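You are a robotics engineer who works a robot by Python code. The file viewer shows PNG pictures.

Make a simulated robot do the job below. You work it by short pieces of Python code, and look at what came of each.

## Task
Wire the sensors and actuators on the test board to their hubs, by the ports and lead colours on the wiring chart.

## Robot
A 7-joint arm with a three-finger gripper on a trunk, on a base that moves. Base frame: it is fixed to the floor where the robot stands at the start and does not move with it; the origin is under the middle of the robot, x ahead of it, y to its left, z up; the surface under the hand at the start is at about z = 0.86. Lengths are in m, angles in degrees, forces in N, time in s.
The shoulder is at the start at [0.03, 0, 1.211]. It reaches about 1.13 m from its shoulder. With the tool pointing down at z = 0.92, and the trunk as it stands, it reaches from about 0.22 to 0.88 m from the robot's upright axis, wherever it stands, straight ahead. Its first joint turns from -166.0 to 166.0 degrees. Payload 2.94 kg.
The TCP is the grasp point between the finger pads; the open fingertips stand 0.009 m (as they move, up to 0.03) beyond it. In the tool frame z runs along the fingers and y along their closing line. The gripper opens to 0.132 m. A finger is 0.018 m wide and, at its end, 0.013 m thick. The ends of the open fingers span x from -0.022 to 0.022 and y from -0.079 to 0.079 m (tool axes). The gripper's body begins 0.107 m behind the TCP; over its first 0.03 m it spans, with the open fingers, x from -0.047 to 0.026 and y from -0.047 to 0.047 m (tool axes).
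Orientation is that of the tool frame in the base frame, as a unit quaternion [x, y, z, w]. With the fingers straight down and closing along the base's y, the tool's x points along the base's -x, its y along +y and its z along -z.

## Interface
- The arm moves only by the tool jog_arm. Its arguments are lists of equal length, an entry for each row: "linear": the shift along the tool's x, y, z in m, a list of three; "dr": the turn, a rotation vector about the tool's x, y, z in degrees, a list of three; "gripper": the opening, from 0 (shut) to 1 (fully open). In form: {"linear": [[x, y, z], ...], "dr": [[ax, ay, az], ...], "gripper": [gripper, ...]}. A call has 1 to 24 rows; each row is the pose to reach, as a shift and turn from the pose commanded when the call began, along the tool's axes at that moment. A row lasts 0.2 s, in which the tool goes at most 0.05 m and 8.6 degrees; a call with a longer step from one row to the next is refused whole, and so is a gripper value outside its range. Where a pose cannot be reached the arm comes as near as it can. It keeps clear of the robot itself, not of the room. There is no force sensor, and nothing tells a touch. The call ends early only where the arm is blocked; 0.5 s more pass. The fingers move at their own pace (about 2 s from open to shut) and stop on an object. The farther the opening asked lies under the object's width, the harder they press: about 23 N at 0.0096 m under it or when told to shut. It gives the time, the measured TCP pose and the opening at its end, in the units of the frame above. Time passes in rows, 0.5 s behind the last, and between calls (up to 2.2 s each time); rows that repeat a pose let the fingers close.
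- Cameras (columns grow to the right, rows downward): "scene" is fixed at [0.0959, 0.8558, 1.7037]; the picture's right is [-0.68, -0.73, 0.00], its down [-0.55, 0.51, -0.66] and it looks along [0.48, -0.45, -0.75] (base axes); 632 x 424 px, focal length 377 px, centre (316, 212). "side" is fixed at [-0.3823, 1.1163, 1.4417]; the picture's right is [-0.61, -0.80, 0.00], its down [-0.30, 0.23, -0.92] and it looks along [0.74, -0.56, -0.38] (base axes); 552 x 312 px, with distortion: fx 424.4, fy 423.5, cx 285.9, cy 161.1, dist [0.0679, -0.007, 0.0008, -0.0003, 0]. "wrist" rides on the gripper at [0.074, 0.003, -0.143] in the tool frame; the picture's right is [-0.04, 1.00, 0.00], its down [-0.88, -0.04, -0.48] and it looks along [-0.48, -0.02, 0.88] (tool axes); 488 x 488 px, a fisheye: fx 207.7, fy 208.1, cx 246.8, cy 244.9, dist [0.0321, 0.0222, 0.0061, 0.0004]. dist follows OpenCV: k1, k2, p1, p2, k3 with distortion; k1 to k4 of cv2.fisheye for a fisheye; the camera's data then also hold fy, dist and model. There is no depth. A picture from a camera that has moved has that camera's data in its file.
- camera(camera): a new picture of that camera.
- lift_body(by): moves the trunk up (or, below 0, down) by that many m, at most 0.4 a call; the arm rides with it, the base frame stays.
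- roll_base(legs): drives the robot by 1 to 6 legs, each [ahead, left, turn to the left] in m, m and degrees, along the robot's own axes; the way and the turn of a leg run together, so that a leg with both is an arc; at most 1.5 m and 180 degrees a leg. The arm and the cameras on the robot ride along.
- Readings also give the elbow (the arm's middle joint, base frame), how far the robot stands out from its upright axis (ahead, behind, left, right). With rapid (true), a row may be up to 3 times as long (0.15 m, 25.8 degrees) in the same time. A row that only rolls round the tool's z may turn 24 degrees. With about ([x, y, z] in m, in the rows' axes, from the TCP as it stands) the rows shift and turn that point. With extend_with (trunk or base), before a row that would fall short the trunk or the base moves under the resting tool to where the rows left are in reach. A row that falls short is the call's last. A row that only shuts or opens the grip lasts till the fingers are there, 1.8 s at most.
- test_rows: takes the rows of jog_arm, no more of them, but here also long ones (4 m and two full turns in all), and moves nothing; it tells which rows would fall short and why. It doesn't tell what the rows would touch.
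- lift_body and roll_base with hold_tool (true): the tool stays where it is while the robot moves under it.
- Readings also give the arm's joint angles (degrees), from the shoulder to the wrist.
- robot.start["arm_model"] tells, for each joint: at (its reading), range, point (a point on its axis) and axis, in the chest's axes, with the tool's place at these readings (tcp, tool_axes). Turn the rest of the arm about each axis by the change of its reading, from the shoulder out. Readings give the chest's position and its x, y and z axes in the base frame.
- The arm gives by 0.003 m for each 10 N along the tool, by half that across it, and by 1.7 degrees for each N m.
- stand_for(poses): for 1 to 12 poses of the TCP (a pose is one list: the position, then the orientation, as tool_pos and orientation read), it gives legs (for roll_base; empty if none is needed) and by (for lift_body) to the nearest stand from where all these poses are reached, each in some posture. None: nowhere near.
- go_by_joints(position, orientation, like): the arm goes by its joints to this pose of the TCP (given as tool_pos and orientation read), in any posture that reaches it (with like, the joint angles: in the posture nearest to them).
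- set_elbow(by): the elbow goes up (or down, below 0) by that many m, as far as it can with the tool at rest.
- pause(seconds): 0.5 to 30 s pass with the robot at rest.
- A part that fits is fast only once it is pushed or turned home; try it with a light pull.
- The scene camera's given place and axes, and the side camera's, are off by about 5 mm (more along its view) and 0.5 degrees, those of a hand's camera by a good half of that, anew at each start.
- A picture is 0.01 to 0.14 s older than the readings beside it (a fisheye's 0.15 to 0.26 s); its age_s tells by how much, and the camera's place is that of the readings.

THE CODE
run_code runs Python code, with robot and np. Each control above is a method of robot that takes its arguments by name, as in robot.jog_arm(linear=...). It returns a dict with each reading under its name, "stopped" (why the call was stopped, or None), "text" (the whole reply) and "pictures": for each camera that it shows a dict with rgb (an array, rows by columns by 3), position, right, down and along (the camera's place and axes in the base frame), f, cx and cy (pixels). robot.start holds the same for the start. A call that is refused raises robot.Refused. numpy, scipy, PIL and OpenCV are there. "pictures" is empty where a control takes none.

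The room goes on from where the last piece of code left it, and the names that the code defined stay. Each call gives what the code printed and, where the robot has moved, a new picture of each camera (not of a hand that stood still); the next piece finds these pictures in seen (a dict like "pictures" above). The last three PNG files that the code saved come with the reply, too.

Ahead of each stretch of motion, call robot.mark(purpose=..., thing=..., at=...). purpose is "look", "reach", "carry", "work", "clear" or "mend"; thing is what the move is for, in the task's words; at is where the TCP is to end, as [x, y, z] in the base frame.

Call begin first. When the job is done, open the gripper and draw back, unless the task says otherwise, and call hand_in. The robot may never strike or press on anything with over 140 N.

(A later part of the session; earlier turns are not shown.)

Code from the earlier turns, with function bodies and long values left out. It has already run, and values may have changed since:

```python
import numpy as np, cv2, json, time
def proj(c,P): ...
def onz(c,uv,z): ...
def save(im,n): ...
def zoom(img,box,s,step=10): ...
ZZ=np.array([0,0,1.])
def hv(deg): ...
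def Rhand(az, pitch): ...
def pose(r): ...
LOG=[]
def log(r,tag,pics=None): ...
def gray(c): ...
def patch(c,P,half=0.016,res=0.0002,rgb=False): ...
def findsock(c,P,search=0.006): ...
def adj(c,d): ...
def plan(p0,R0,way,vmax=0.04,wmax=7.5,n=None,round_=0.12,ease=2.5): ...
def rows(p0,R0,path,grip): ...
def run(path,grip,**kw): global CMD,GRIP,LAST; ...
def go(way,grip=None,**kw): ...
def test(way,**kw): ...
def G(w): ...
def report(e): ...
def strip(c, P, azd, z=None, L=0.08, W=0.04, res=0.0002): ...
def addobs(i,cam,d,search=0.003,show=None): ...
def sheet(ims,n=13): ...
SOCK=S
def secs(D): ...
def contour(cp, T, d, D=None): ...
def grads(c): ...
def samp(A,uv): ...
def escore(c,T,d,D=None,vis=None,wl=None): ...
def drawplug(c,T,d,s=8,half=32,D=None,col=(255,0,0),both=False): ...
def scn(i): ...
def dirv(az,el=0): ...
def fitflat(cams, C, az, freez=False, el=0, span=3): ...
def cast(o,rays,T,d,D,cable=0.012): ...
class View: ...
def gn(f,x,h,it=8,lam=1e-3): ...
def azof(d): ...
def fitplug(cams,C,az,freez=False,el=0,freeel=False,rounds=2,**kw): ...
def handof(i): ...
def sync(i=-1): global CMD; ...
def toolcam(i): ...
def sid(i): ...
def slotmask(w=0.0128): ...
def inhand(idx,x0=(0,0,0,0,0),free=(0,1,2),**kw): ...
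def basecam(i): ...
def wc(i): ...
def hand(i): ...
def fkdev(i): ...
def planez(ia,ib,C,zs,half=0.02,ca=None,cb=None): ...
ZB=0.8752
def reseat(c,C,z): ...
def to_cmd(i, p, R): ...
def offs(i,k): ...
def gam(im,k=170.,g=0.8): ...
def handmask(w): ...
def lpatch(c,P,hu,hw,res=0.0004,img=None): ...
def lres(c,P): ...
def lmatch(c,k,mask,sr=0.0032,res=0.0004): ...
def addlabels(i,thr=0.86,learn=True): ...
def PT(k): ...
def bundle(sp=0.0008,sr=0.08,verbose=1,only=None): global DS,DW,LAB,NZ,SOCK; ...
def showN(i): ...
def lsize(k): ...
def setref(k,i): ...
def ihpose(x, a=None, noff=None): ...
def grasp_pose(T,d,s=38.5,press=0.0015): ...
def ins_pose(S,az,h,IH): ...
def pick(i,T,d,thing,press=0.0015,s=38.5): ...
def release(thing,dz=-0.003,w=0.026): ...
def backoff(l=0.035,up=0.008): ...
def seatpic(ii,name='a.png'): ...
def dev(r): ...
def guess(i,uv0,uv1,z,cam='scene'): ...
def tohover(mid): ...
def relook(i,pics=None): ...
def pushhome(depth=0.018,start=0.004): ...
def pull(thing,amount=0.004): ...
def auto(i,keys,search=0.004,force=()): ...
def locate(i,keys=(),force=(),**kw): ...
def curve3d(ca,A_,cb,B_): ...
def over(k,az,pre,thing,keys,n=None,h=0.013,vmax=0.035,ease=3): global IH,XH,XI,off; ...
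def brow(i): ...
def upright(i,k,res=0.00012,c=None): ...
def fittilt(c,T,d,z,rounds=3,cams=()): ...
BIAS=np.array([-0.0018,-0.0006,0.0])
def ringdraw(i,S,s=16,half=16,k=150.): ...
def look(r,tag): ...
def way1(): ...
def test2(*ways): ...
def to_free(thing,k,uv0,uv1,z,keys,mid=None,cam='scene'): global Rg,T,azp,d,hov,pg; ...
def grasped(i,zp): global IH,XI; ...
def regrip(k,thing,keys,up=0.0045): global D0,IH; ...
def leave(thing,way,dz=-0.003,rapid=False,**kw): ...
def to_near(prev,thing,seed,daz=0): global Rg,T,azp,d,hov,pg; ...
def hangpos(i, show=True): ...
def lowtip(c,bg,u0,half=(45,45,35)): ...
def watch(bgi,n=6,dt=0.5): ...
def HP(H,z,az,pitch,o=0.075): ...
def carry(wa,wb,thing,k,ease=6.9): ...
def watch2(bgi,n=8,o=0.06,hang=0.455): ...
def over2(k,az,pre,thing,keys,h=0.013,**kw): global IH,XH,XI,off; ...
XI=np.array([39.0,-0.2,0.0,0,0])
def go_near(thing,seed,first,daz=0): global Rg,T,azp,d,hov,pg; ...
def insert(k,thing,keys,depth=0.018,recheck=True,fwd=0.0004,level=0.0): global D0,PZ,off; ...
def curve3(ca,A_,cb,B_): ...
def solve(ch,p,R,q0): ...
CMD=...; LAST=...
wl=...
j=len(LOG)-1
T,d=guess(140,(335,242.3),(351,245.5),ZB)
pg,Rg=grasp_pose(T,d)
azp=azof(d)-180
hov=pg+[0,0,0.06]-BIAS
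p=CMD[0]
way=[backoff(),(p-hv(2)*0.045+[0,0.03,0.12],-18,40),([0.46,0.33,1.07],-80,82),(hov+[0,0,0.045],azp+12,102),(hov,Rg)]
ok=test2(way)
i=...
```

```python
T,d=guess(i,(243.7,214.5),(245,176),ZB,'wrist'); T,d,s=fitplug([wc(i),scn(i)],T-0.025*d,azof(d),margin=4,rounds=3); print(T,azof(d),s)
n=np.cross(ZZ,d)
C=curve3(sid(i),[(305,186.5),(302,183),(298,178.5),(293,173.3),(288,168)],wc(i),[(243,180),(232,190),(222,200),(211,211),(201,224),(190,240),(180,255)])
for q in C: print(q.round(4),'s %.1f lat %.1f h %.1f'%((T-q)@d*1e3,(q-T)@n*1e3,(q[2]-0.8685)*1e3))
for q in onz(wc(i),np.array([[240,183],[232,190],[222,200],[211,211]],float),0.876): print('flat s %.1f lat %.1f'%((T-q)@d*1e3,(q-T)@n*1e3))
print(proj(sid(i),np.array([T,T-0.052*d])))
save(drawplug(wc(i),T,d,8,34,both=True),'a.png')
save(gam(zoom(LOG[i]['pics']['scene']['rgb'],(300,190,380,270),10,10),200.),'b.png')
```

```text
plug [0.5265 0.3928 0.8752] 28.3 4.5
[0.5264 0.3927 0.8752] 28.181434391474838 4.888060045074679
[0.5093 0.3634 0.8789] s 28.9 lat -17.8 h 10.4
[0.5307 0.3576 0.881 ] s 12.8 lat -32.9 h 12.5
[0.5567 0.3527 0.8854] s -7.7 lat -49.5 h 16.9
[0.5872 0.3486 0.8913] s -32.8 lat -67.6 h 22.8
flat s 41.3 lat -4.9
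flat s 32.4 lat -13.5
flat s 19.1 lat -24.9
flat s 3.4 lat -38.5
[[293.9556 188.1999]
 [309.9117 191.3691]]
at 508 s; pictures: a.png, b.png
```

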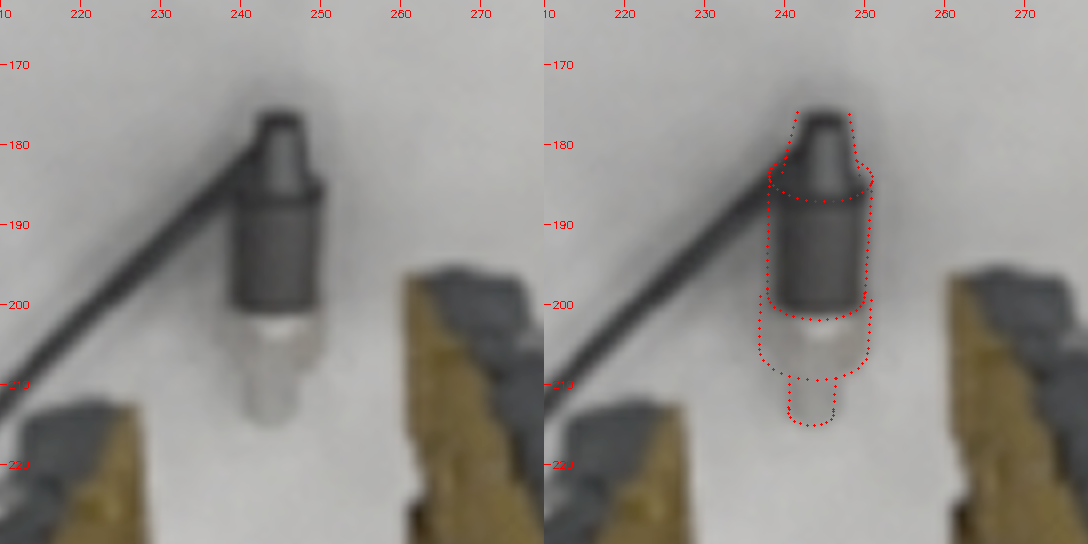

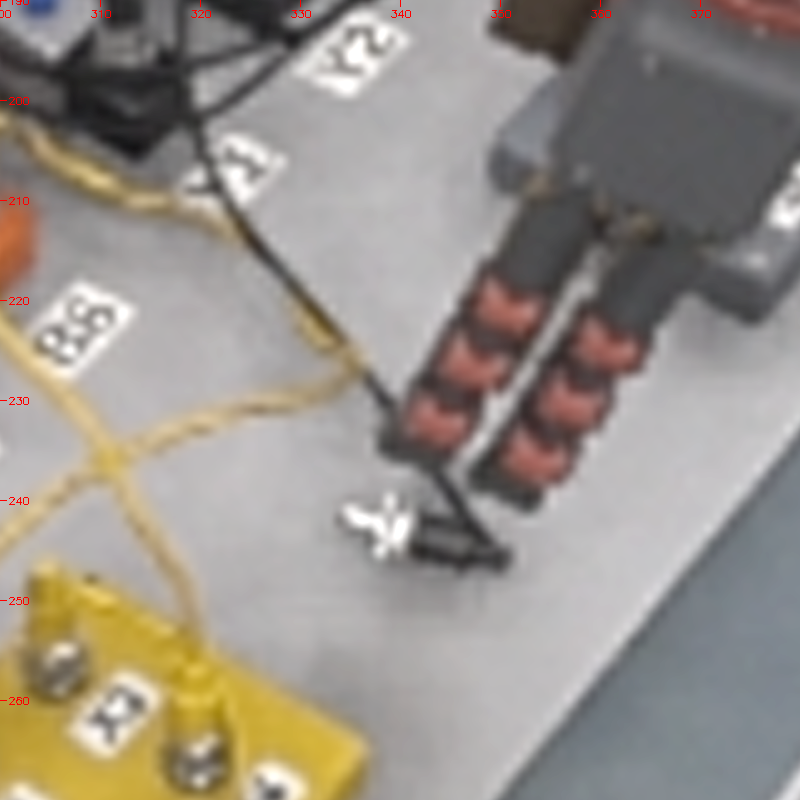

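```python
GRIP=G(0.025)
r=pick(i,T,d,'last black lead, free plug',s=39.2,press=0.0006)
i=look(r,'closed'); print(grasped(i,ZB))
save(gam(zoom(LOG[i]['pics']['wrist']['rgb'],(195,170,295,280),9,10),200.),'a.png')
save(gam(zoom(LOG[i]['pics']['side']['rgb'],(270,155,340,210),12,10),200.),'c.png')
```

```text
#142 closed t=510 w=0.0108 J [-42, 17, 50, 82, -27, 19, 58] read-cmd [-1.  -2.5  2.3] rot [-0.1 -0.  -0. ]
in hand [39.46  0.46 -9.77  0.    0.  ] 4.0 low corner z 0.8676 tip z-plane 1.1 mm
False
at 510 s; pictures: scene, wrist, side, g.png, a.png, c.png
```

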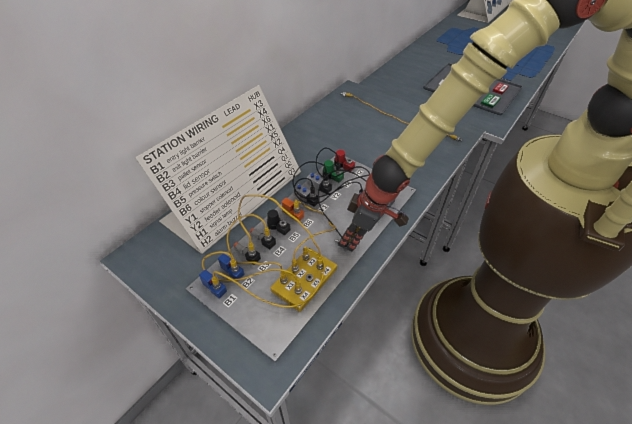

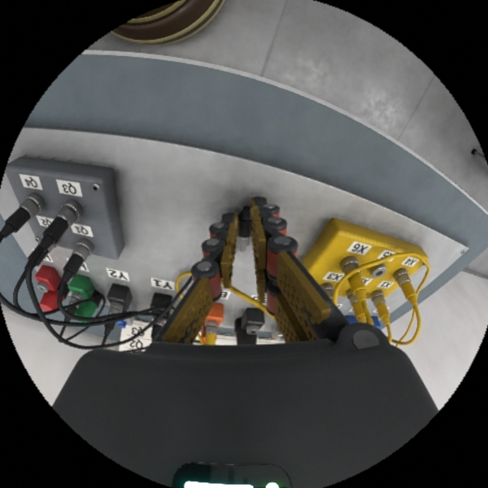

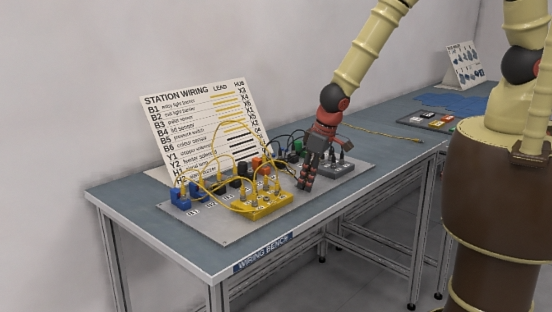

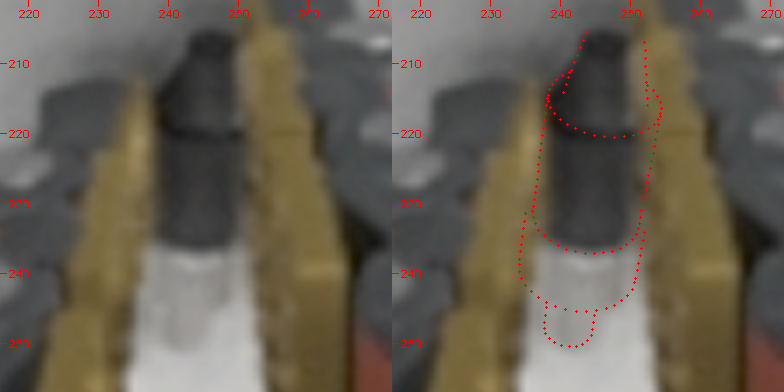

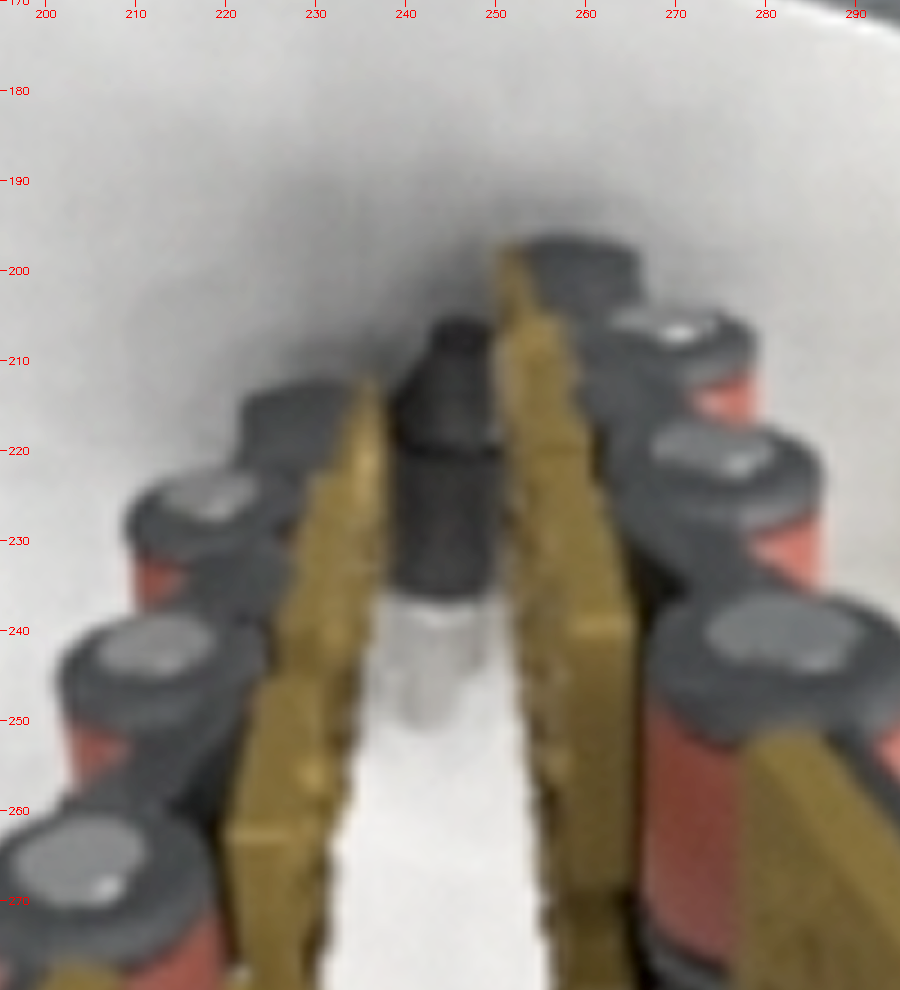

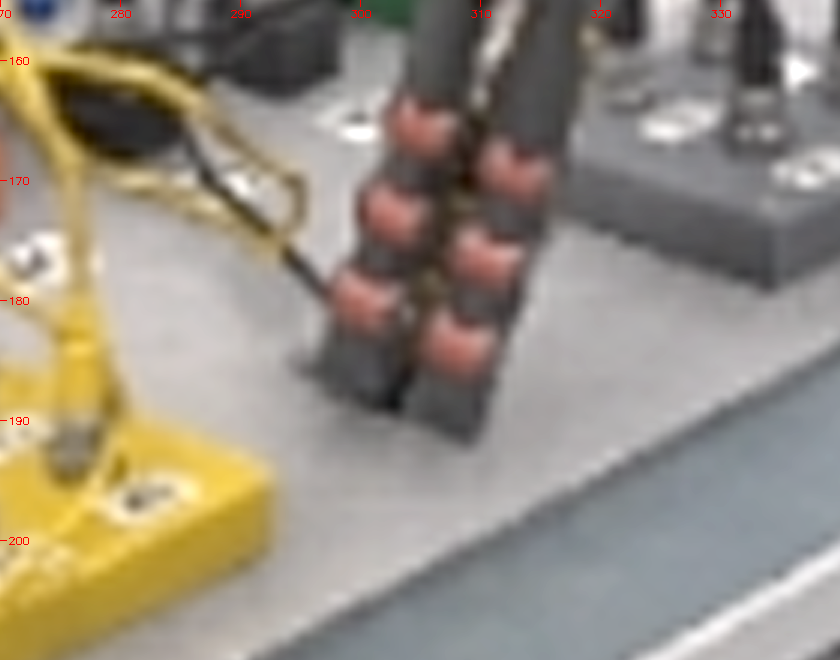

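```python
p,R=CMD; az0=azof(R[:,0]); print(az0)
Bt=T-0.052*d; print('boot',Bt)
def pose_at(az,B,h):
    dd=hv(az+180); q,Rq=grasp_pose(B+0.052*dd,dd,s=39.2,press=0.0006); return q+(p-grasp_pose(T,d,s=39.2,press=0.0006)[0])+[0,0,h],Rq
way=[pose_at(az0+8,Bt,0.004),pose_at(az0+60,Bt+[0.002,-0.002,0],0.005),pose_at(az0+120,Bt+[0.006,-0.003,0],0.004)]
if test2(way):
    robot.mark(purpose='mend',thing='last black lead, free plug, turn it in line with its cable',at=way[-1][0].tolist())
    path=plan(*CMD,way,vmax=0.012,wmax=8,ease=1.5,tail=2); pe,Re=path[-1][:2]
    r=run([q[:2] for q in path]+[(pe-[0,0,0.002],Re),(pe-[0,0,0.002],Re)],[0.0]*(len(path)+1)+[G(0.022)])
    i=look(r,'turned'); locate(i,['X5'])
    save(gam(zoom(LOG[i]['pics']['wrist']['rgb'],(195,170,295,280),9,10),200.),'a.png')
    save(gam(zoom(LOG[i]['pics']['side']['rgb'],(270,155,340,210),12,10),200.),'c.png')
```

```text
-151.81856560852518
boot [0.4806 0.3681 0.8752]
ik worst 0.0000 min [ -41.   15.   44.   63.  -26.   13. -114.] max [-32.  21.  58.  86.  28.  44.  55.] step [ 2.  3.  6.  5. 17.  5. 31.]
#143 turned t=515 w=0.0226 J [-32, 22, 50, 70, 24, 41, -115] read-cmd [-1.5 -0.9  1.9] rot [0.1 0.3 0.2]
  N 143 [ 0.1 -0.4  0.3] [ 0.04 -0.05  0.07] hand-cmd [-1.6 -1.1  1.4] n 8 med 0.08 [('X5', 1.2)]
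at 515 s; pictures: scene, wrist, side, a.png, c.png
```

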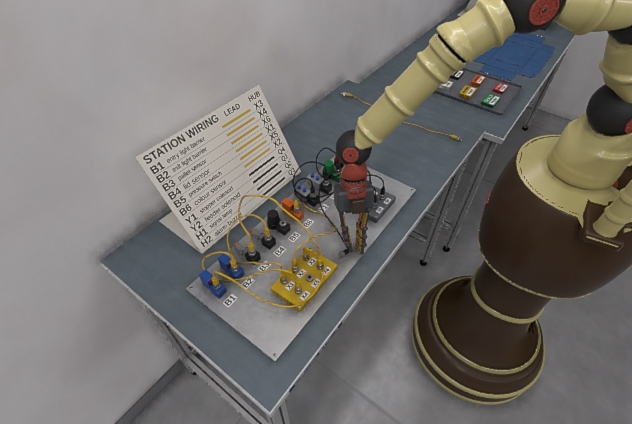

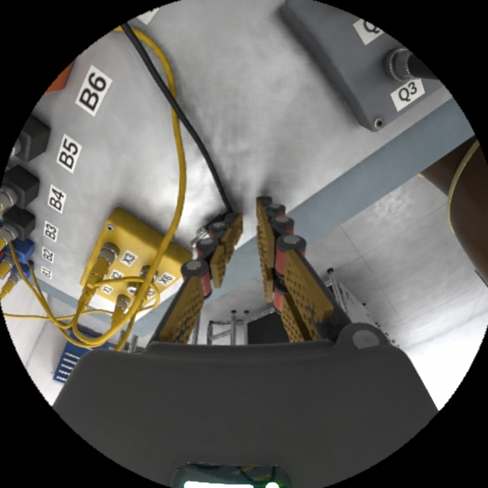

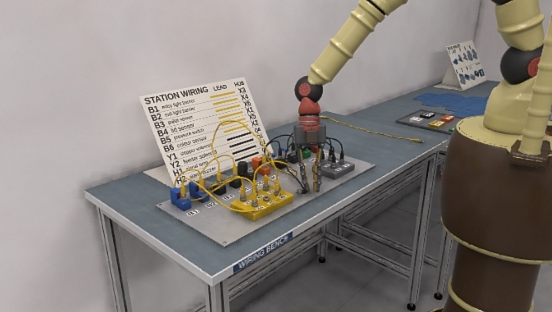

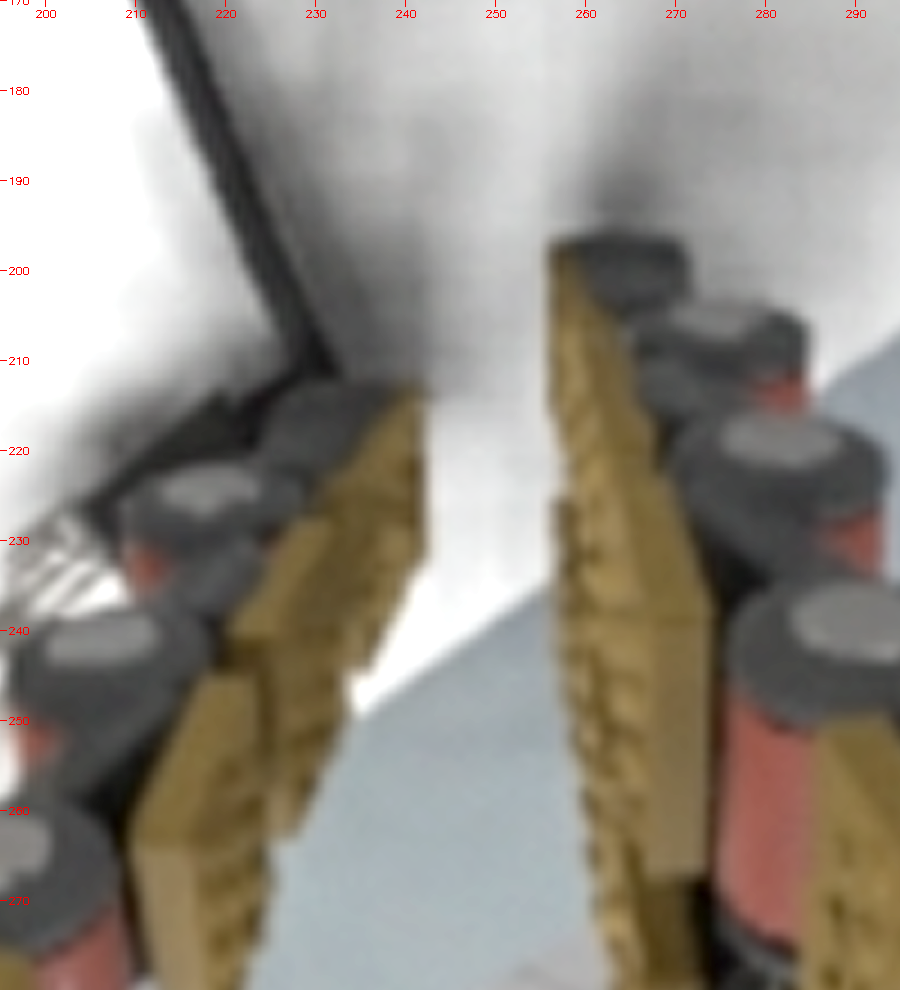

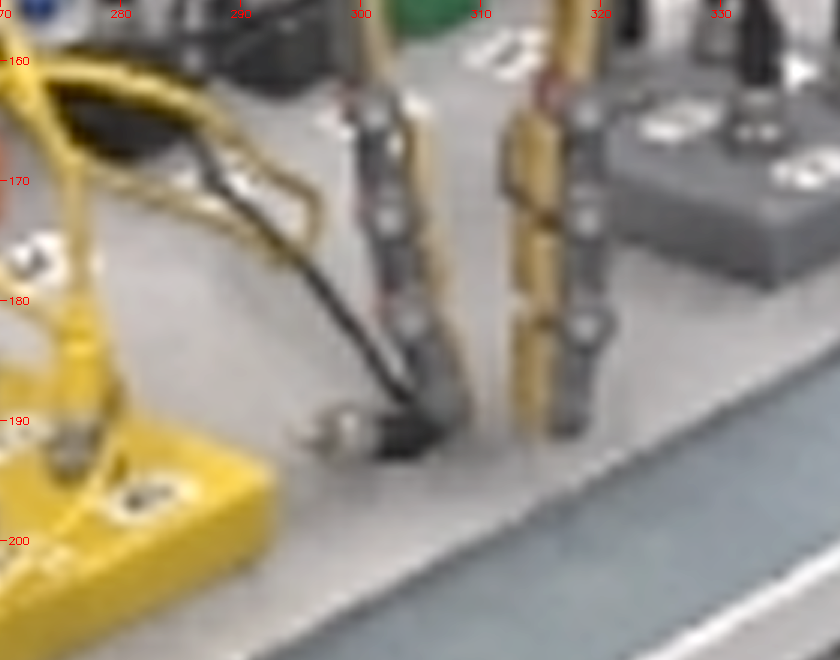

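```python
a,b=onz(wc(i),np.array([[190,243.],[231,211]]),ZB); print(a,b,azof(a-b))
print(proj(scn(i),np.array([a,b])))
a=onz(sid(i),np.array([294.5,191.7]),ZB); print(a)
d=hv(azof(onz(wc(i),np.array([201,233.]),ZB)-b)); T=b+0.052*d; print(T,azof(d))
pg,Rg=grasp_pose(T,d); hov=pg+[0,0,0.035]-BIAS
p,R=CMD
way=[(p+[0,0,0.022],R),(hov,Rg)]
if test2(way):
    robot.mark(purpose='mend',thing='last black lead, free plug',at=pg.tolist())
    r=go(way,G(0.027),vmax=0.015,wmax=8,ease=1.5,tail=2)
    i=look(r,'hover free'); locate(i,[])
    save(gam(zoom(LOG[i]['pics']['wrist']['rgb'],(195,150,295,260),9,10),200.),'a.png')
    save(gam(zoom(LOG[i]['pics']['side']['rgb'],(270,155,340,210),12,10),200.),'c.png')
```

```text
[0.4781 0.4348 0.8752] [0.485  0.3786 0.8752] 97.00269351725032
[[335.7401 260.8098]
 [348.5883 247.5069]]
[0.5068 0.4061 0.8752]
[0.48   0.4304 0.8752] 95.48013981956586
ik worst 0.0000 min [ -35.   17.   47.   70.   24.   25. -115.] max [-32.  23.  50.  80.  28.  42. -63.] step [ 1.  3.  1.  3.  2.  5. 14.]
#144 hover free t=517 w=0.0269 J [-35, 16, 48, 81, 25, 24, -63] read-cmd [-1.9 -1.4  1.1] rot [ 0.3 -0.2 -0.1]
  N 144 [-0.1  0.6  1.5] [-0.12 -0.19  0.4 ] hand-cmd [-2.3 -0.2  0.2] n 5 med 0.20 []
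at 517 s; pictures: scene, wrist, side, a.png, c.png
```

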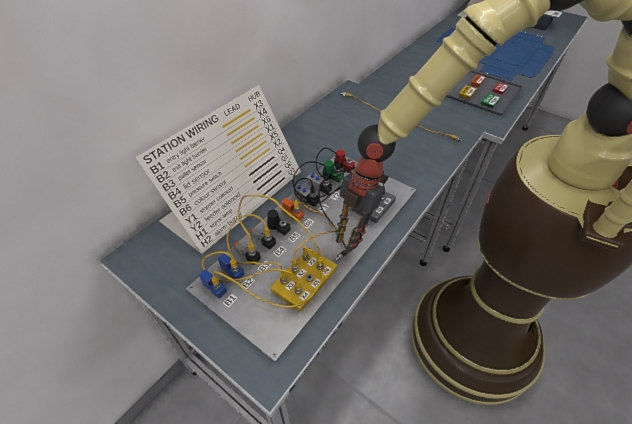

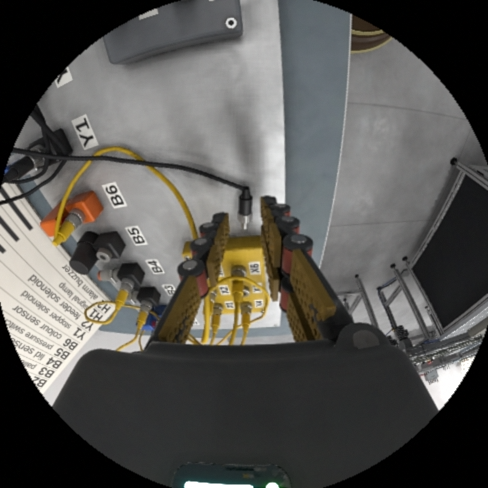

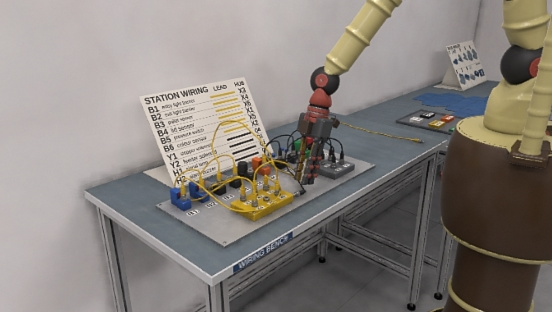

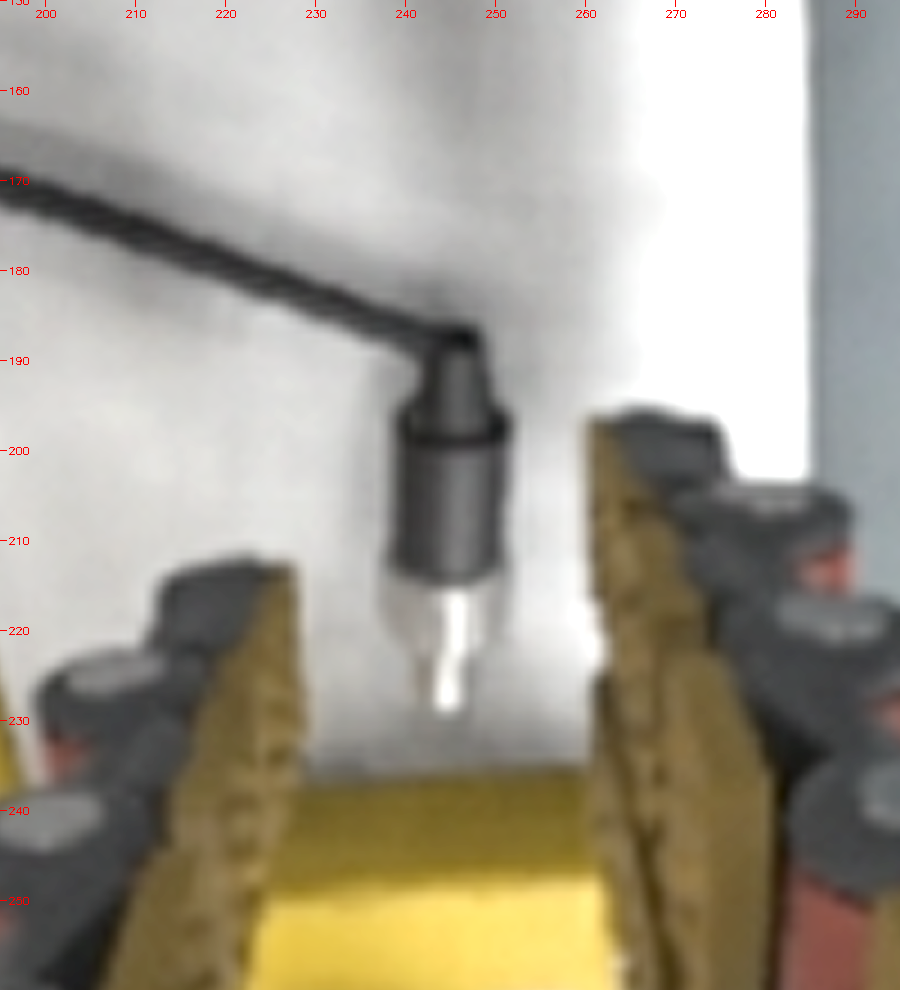

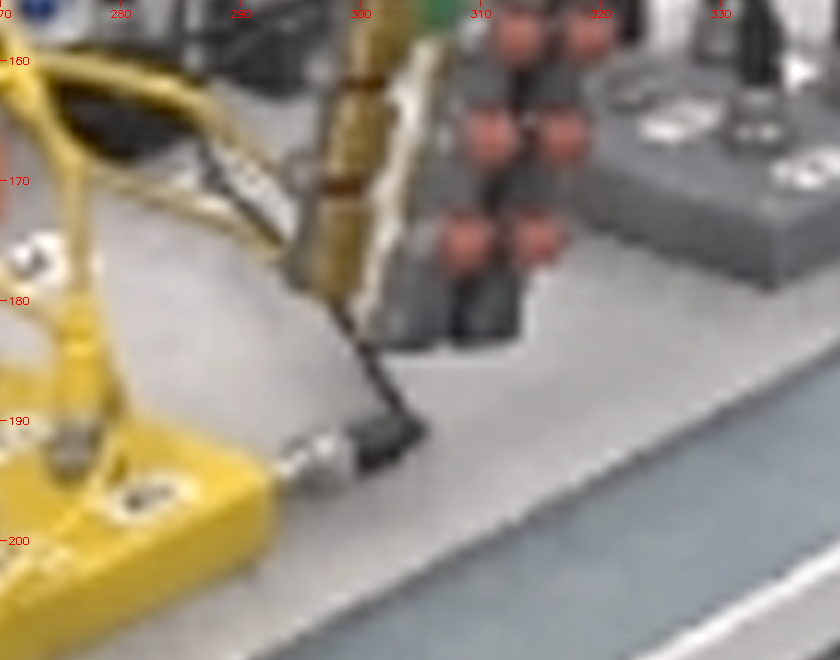

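```python
T0,d0=guess(i,(244.3,229),(245.7,186.5),ZB,'wrist')
i=look(LAST,'hover free'); locate(i,[])
T,d,s=fitplug([wc(i)],T0-0.025*d0,azof(d0),margin=4,rounds=4); print(T,round(azof(d),1),round(s,1))
save(drawplug(wc(i),T,d,8,28,both=True),'a.png')
if np.linalg.norm(T-T0)<0.003:
    r=pick(i,T,d,'last black lead, free plug',s=39.3,press=0.0008)
    i=look(r,'closed'); print(grasped(i,ZB))
```

```text
plug [0.4812 0.4335 0.8752] 91.1 5.0
#145 hover free t=517 w=0.0269 J [-35, 16, 48, 81, 25, 24, -63] read-cmd [-1.9 -1.4  1.1] rot [ 0.3 -0.2 -0.1]
  N 145 [-0.1  0.6  1.5] [-0.12 -0.19  0.4 ] hand-cmd [-2.3 -0.2  0.2] n 5 med 0.20 []
[0.4812 0.4337 0.8752] 91.0 5.0
#146 closed t=520 w=0.0129 J [-36, 19, 49, 80, 27, 21, -60] read-cmd [-2.   0.6  0.2] rot [-0.1  0.1 -0.2]
in hand [37.98 -0.2  -0.54  0.    0.  ] 4.6 low corner z 0.8658 tip z-plane -1.0 mm
True
at 520 s; pictures: scene, wrist, side, a.png, g.png
```

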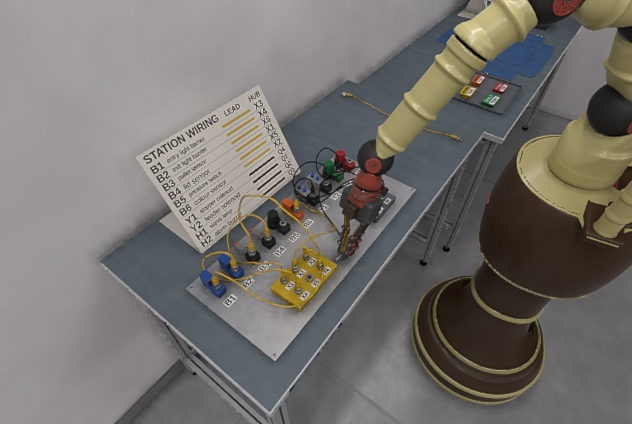

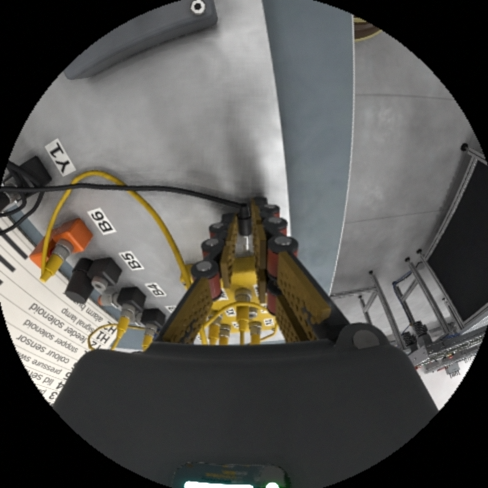

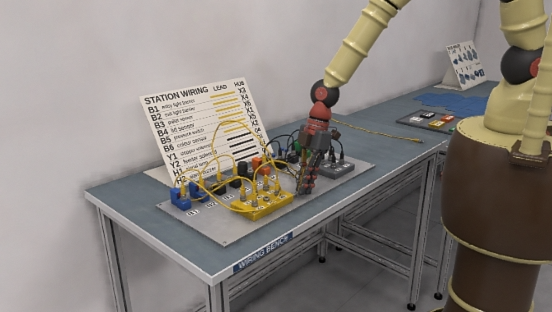

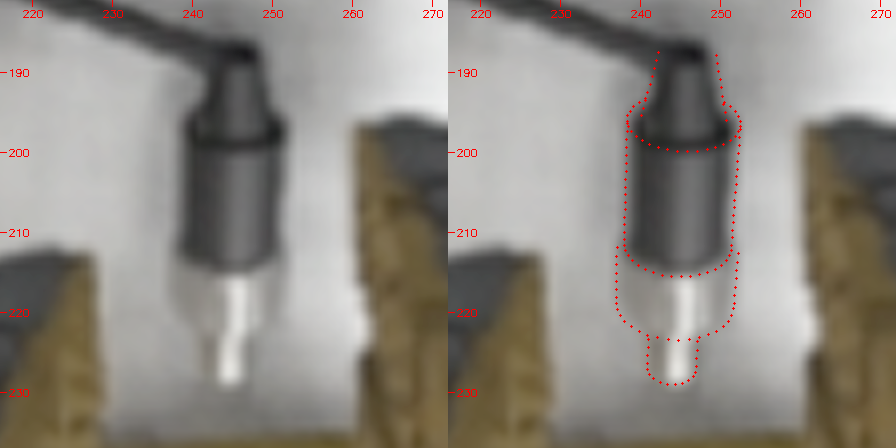

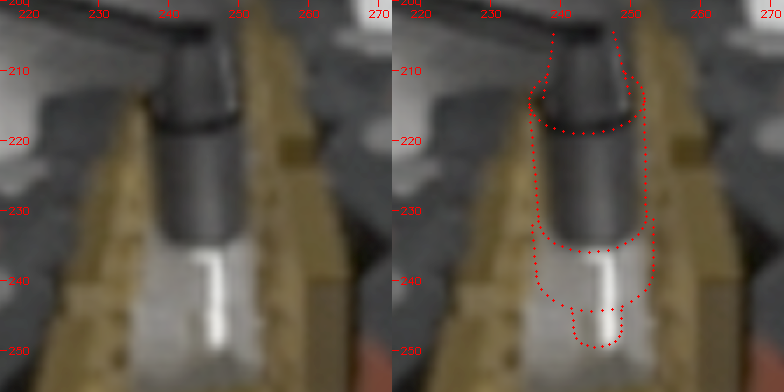

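```python
print(curve3(scn(130),[(337,158),(333,151),(326,147.5),(318,153),(316,163),(320,174)],sid(109),[(306,142),(304,133),(299,129.5),(292,132),(288,140),(287,150),(289,156)]).round(3))
print(curve3(scn(130),[(325,172),(320,163.5),(311,161),(301,165),(294,176),(294,188)],sid(109),[(293,143),(291,136),(285,134.5),(276,137),(268,143),(265,150),(268,157)]).round(3))
p0=CMD[0]; az0=azof(CMD[1][:,0]); print(p0,az0)
w1=[(p0+[0.002,-0.004,0.05],az0+4,104),([0.52,0.37,1.08],-50,70),([0.60,0.29,1.13],-18,38),([0.675,0.17,1.115],2,20),([0.682,0.122,1.07],8,16)]
ph,Rh=ins_pose(SOCK['H2'],9,0.013,ihpose(XI*[1,1,0.5,0,0]))
w2=[(ph+[0,-0.008,0.035],Rh),(ph,Rh)]
print(test2(w1,w2), len(plan(*CMD,w1,vmax=0.035,ease=2,tail=0)))
q=plan(*CMD,w1+w2); print(np.array([np.r_[np.linalg.norm((a[0]-a[1][:,2]*0.268)[:2]-[0.1363,-0.1493]),(a[0]-a[1][:,2]*0.268)[2]] for a in q[::2]]).round(3).T)
print(test(w1+w2+[(ph-[0,0,0.03],Rh)]))
```

```text
[[0.685 0.228 0.98 ]
 [0.723 0.207 0.972]
 [0.756 0.204 0.964]
 [0.78  0.215 0.935]
 [0.773 0.23  0.906]
 [0.688 0.294 0.955]]
[[0.658 0.304 0.989]
 [0.706 0.277 0.974]
 [0.74  0.281 0.965]
 [0.761 0.303 0.949]
 [0.757 0.336 0.928]
 [0.805 0.298 0.871]]
[0.4843 0.3941 0.9005] -88.9566628354279
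ik worst 0.0000 min [ -45.  -11.   33.   72. -147.   22.  -60.] max [-20.  21.  80. 100.  25.  67.  -5.] step [11. 10. 12.  8. 33. 12. 18.]
True 22
[[0.586 0.604 0.634 0.657 0.67  0.645 0.61  0.565 0.481 0.408 0.376 0.382 0.385]
 [1.166 1.227 1.271 1.306 1.331 1.327 1.314 1.293 1.247 1.189 1.111 1.044 1.028]]
every row is in reach
at 520 s; pictures: scene, wrist, side
```

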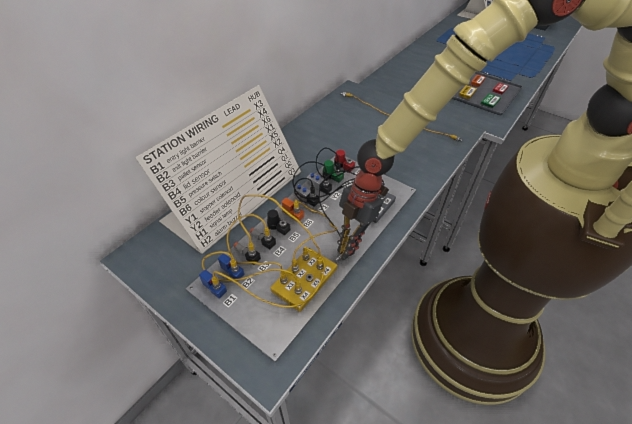

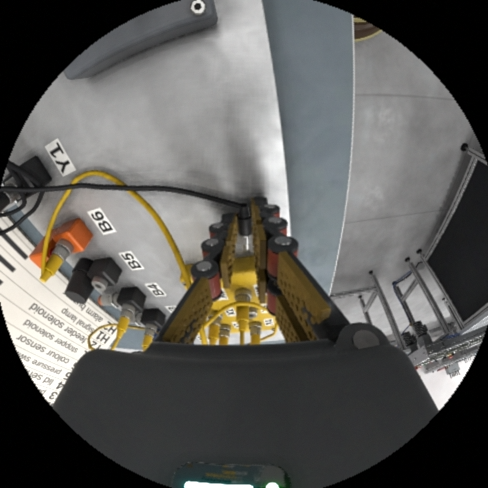

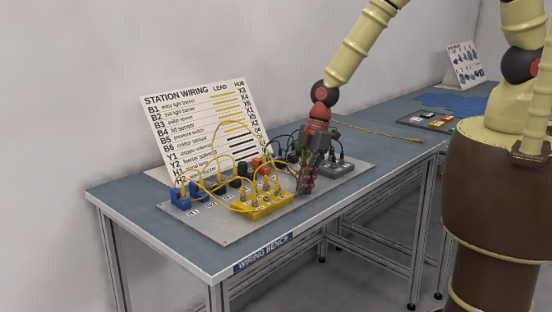

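```python
robot.mark(purpose='carry',thing='last black lead to H2',at=ph.tolist())
r=go(w1,0.0,vmax=0.035,ease=2,tail=0); i=look(r,'before H2'); locate(i,['H2'])
x,s=inhand([i],XI); print(x.round(2),s)
save(gam(zoom(LOG[i]['pics']['scene']['rgb'],(270,90,430,240),6,10),190.),'a.png')
save(gam(zoom(LOG[i]['pics']['side']['rgb'],(240,70,400,200),6,10),190.),'b.png')
```

```text
#147 before H2 t=524 w=0.0124 J [-21, -10, 68, 105, -143, 60, -10] read-cmd [-3.  -2.1  1.2] rot [0.4 0.  0.2]
  N 147 [-0.9  1.   1.4] [ 0.01 -0.04 -0.02] hand-cmd [-2.8 -1.2 -0.6] n 5 med 0.06 []
[37.99 -0.08  0.06  0.    0.  ] 4.139194083245025
at 524 s; pictures: scene, wrist, side, a.png, b.png
```

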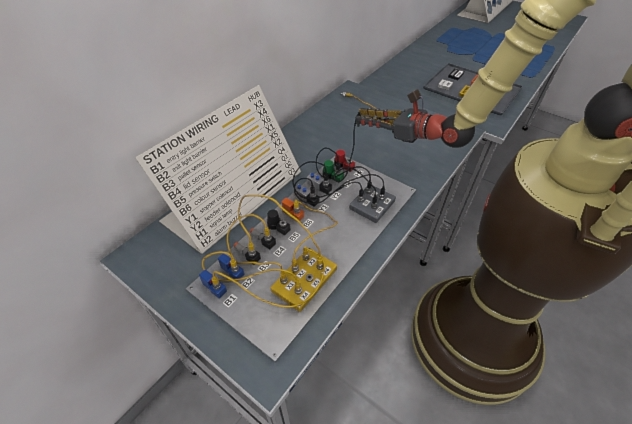

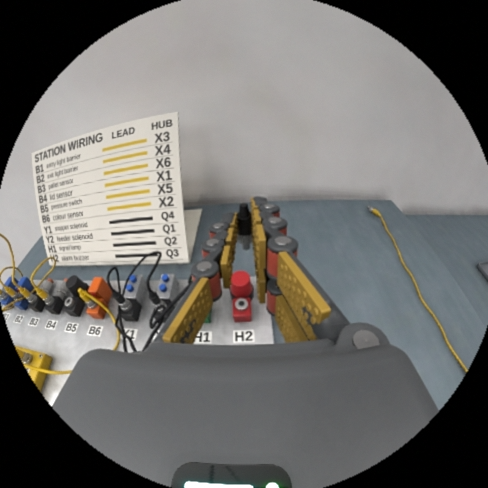

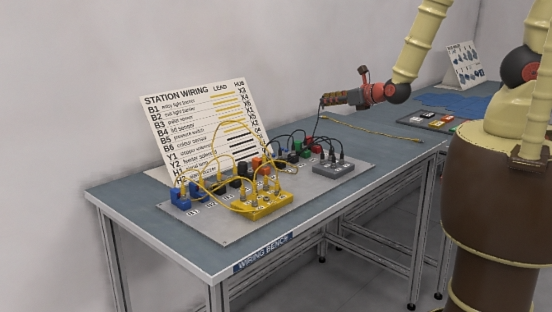

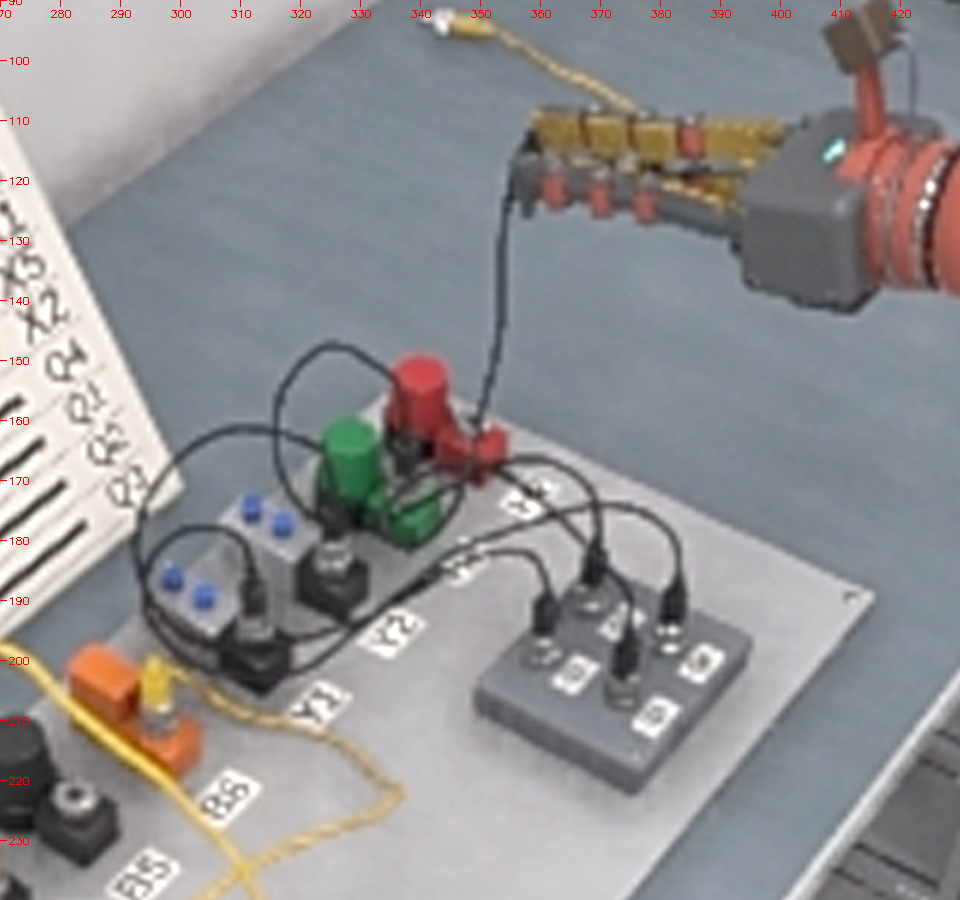

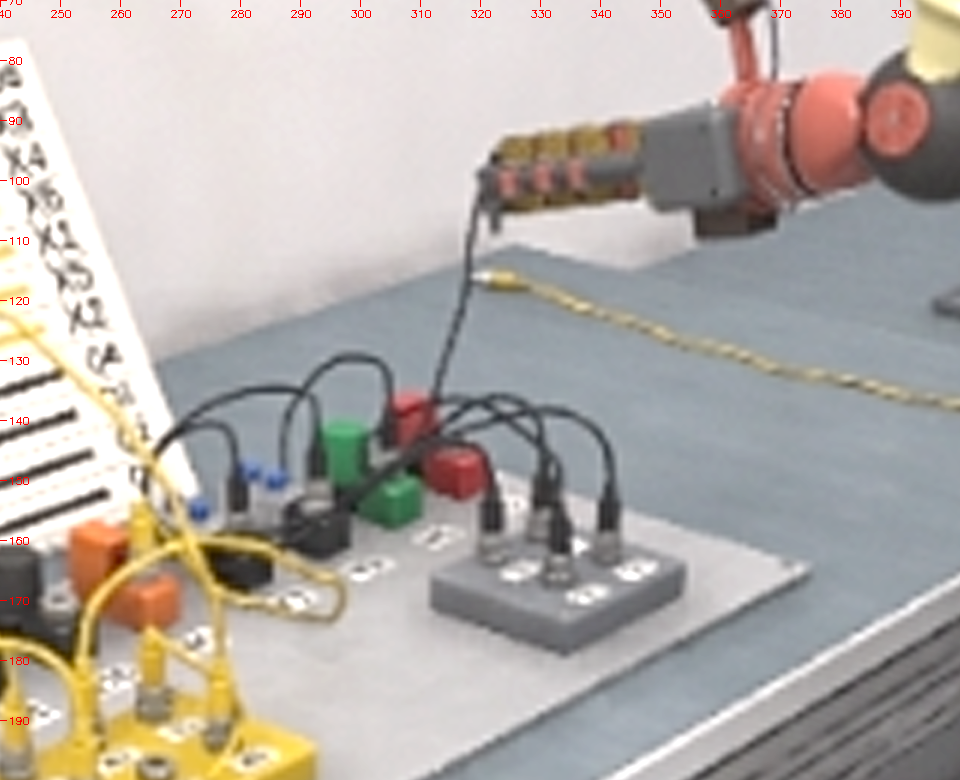

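```python
XI=np.array([38.0,-0.15,-0.25,0,0])
i=over2('H2',9,lambda ph,Rh:[(ph+[0.0,-0.055,0.06],-2,16),(ph+[0.0,-0.058,0.015],-3,16),(ph+[0,-0.02,0.006],5,16)],'last black lead',[],vmax=0.018,ease=2,tail=4)
save(gam(zoom(LOG[i]['pics']['scene']['rgb'],(290,120,410,220),8,10),190.),'b.png')
save(gam(zoom(LOG[i]['pics']['wrist']['rgb'],(130,150,320,330),5,10),190.),'c.png')
```

```text
ik worst 0.0000 min [ -21.   -8.   68.   89. -146.   60.  -11.] max [ -21.    8.   75.  103. -135.   67.   -5.] step [0. 8. 4. 7. 7. 5. 4.]
#148 over H2 t=527 w=0.0124 J [-22, 6, 75, 91, -146, 68, -5] read-cmd [-2.5 -1.4 -0.1] rot [-0.2 -0.1  0. ]
  N 148 [0.3 0.3 0.8] [ 0.   -0.04  0.04] hand-cmd [-2.2 -1.7 -0.8] n 2 med 0.03 []
in hand now [38.29 -0.42 -0.4   0.    0.  ] 4.8 at grip [38.   -0.15 -0.25  0.    0.  ]
tip - H2 (mm) [-0.44 -0.83 11.84] axis [-0.002  0.003 -1.   ]
at 527 s; pictures: scene, wrist, side, a.png, b.png, c.png
```

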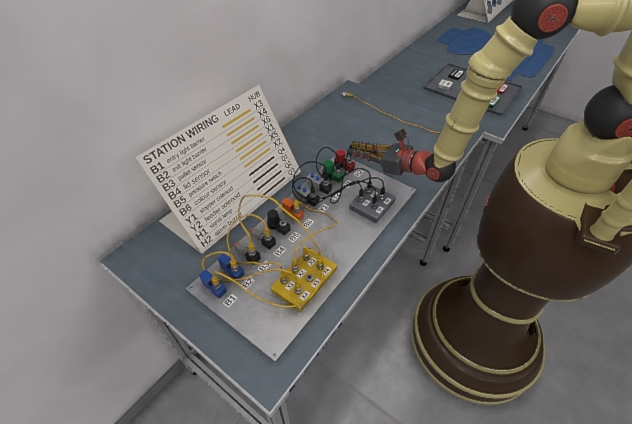

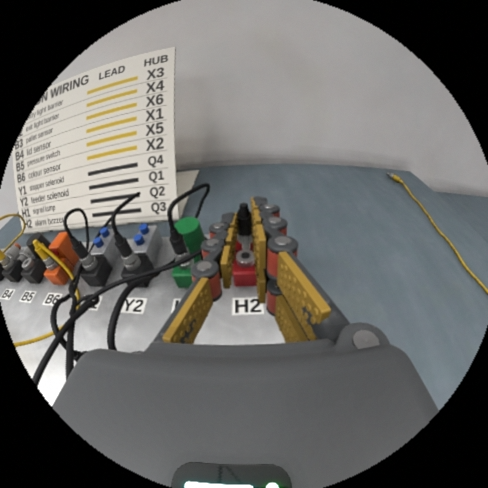

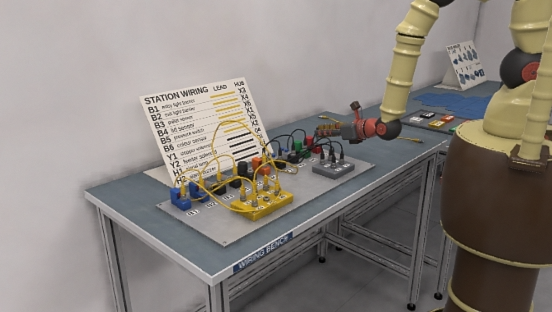

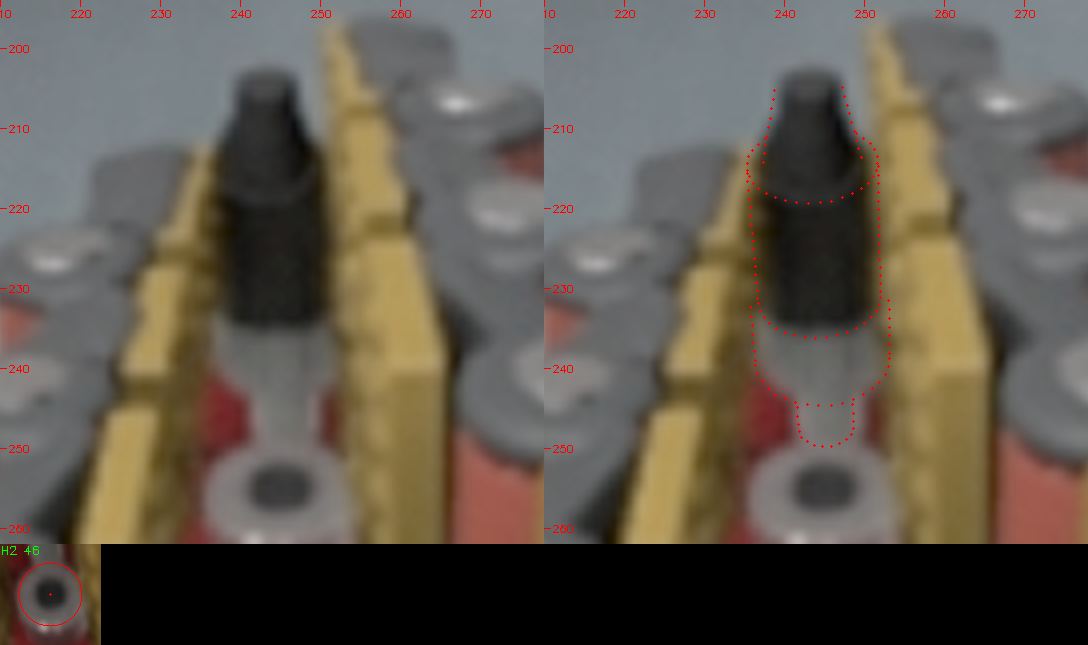

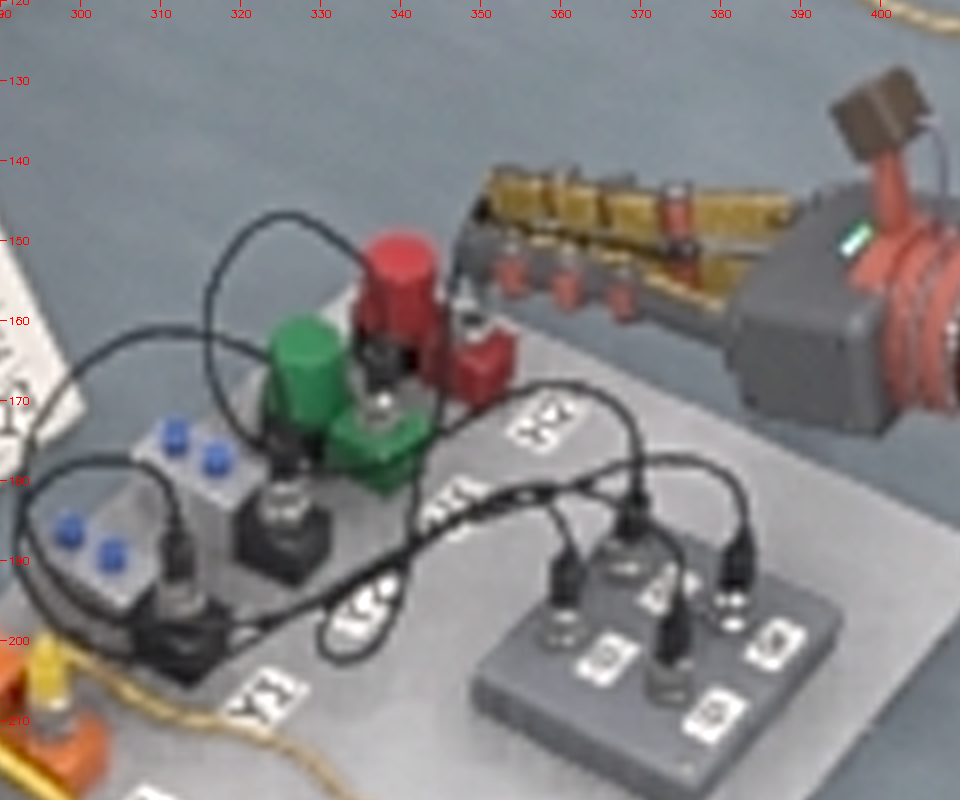

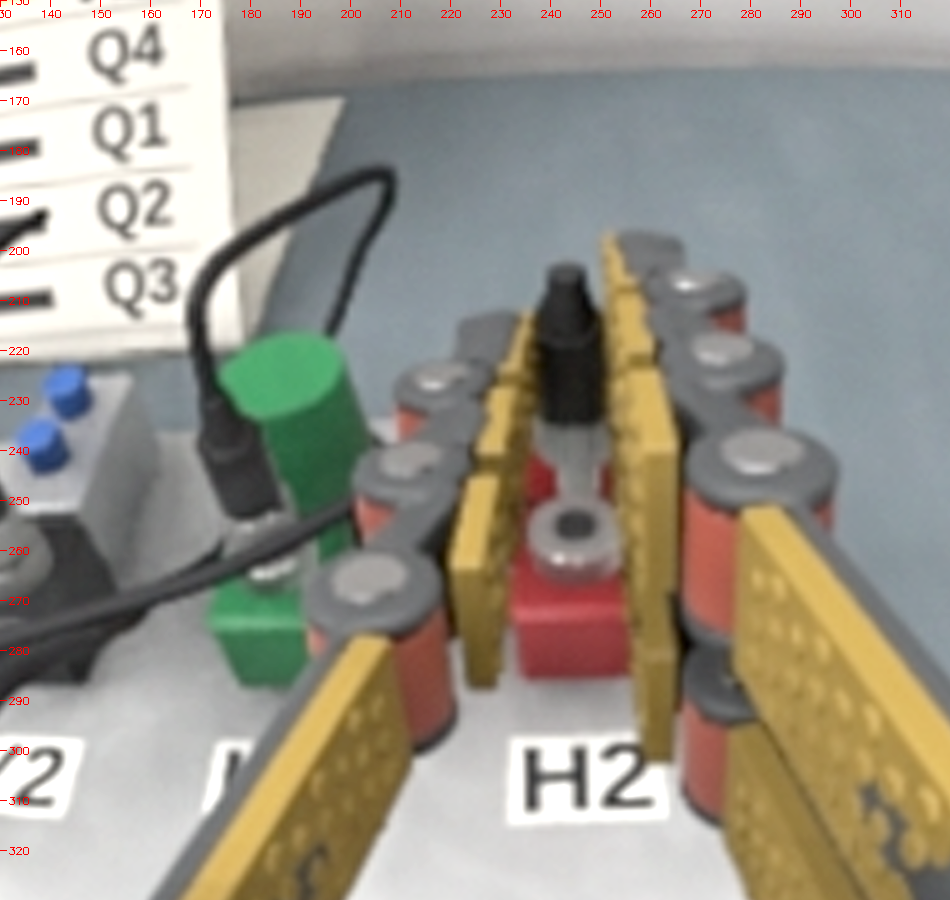

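```python
IH=ihpose([38.15,-0.25,-0.35,0,0]); off=offs(i,'H2')
print(insert('H2','last black lead',[]))
```

```text
tip - H2 (mm) [-0.41 -1.02 11.98] axis [-0.001  0.002 -1.   ]
#149 low H2 t=528 w=0.0124 J [-22, 8, 75, 89, -146, 68, -4] read-cmd [-1.9 -1.2 -0.5] rot [-0.1 -0.2 -0. ]
tip - H2 (mm) [1.   1.43 5.  ] axis [-0.003  0.002 -1.   ]
#150 entry H2 t=529 w=0.0127 J [-22, 9, 76, 88, -146, 69, -4] read-cmd [-1.6 -1.3  1.2] rot [-0.1  0.2 -0. ]
tip - H2 (mm) [ 0.97  0.27 -2.94] axis [ 0.002  0.002 -1.   ]
entry lag [-0.93  2.5   0.05] slip px -1.0
push lag [3.5  8.3  0.66]
#151 home H2 t=531 w=0.0124 J [-22, 11, 76, 87, -146, 70, -4] read-cmd [-2.7 -1.   6.7] rot [-0.2  0.8  0.1]
  N 151 [ 0.1 -0.2  0.1] [-0. -0. -0.] hand-cmd [-2.5 -1.1  6.8] n 1 med 0.01 []
tip - H2 (mm) [  0.39   0.13 -10.43] axis [ 0.014  0.006 -1.   ]
slip px -1.1
True
at 531 s; pictures: scene, wrist, side, a.png
```

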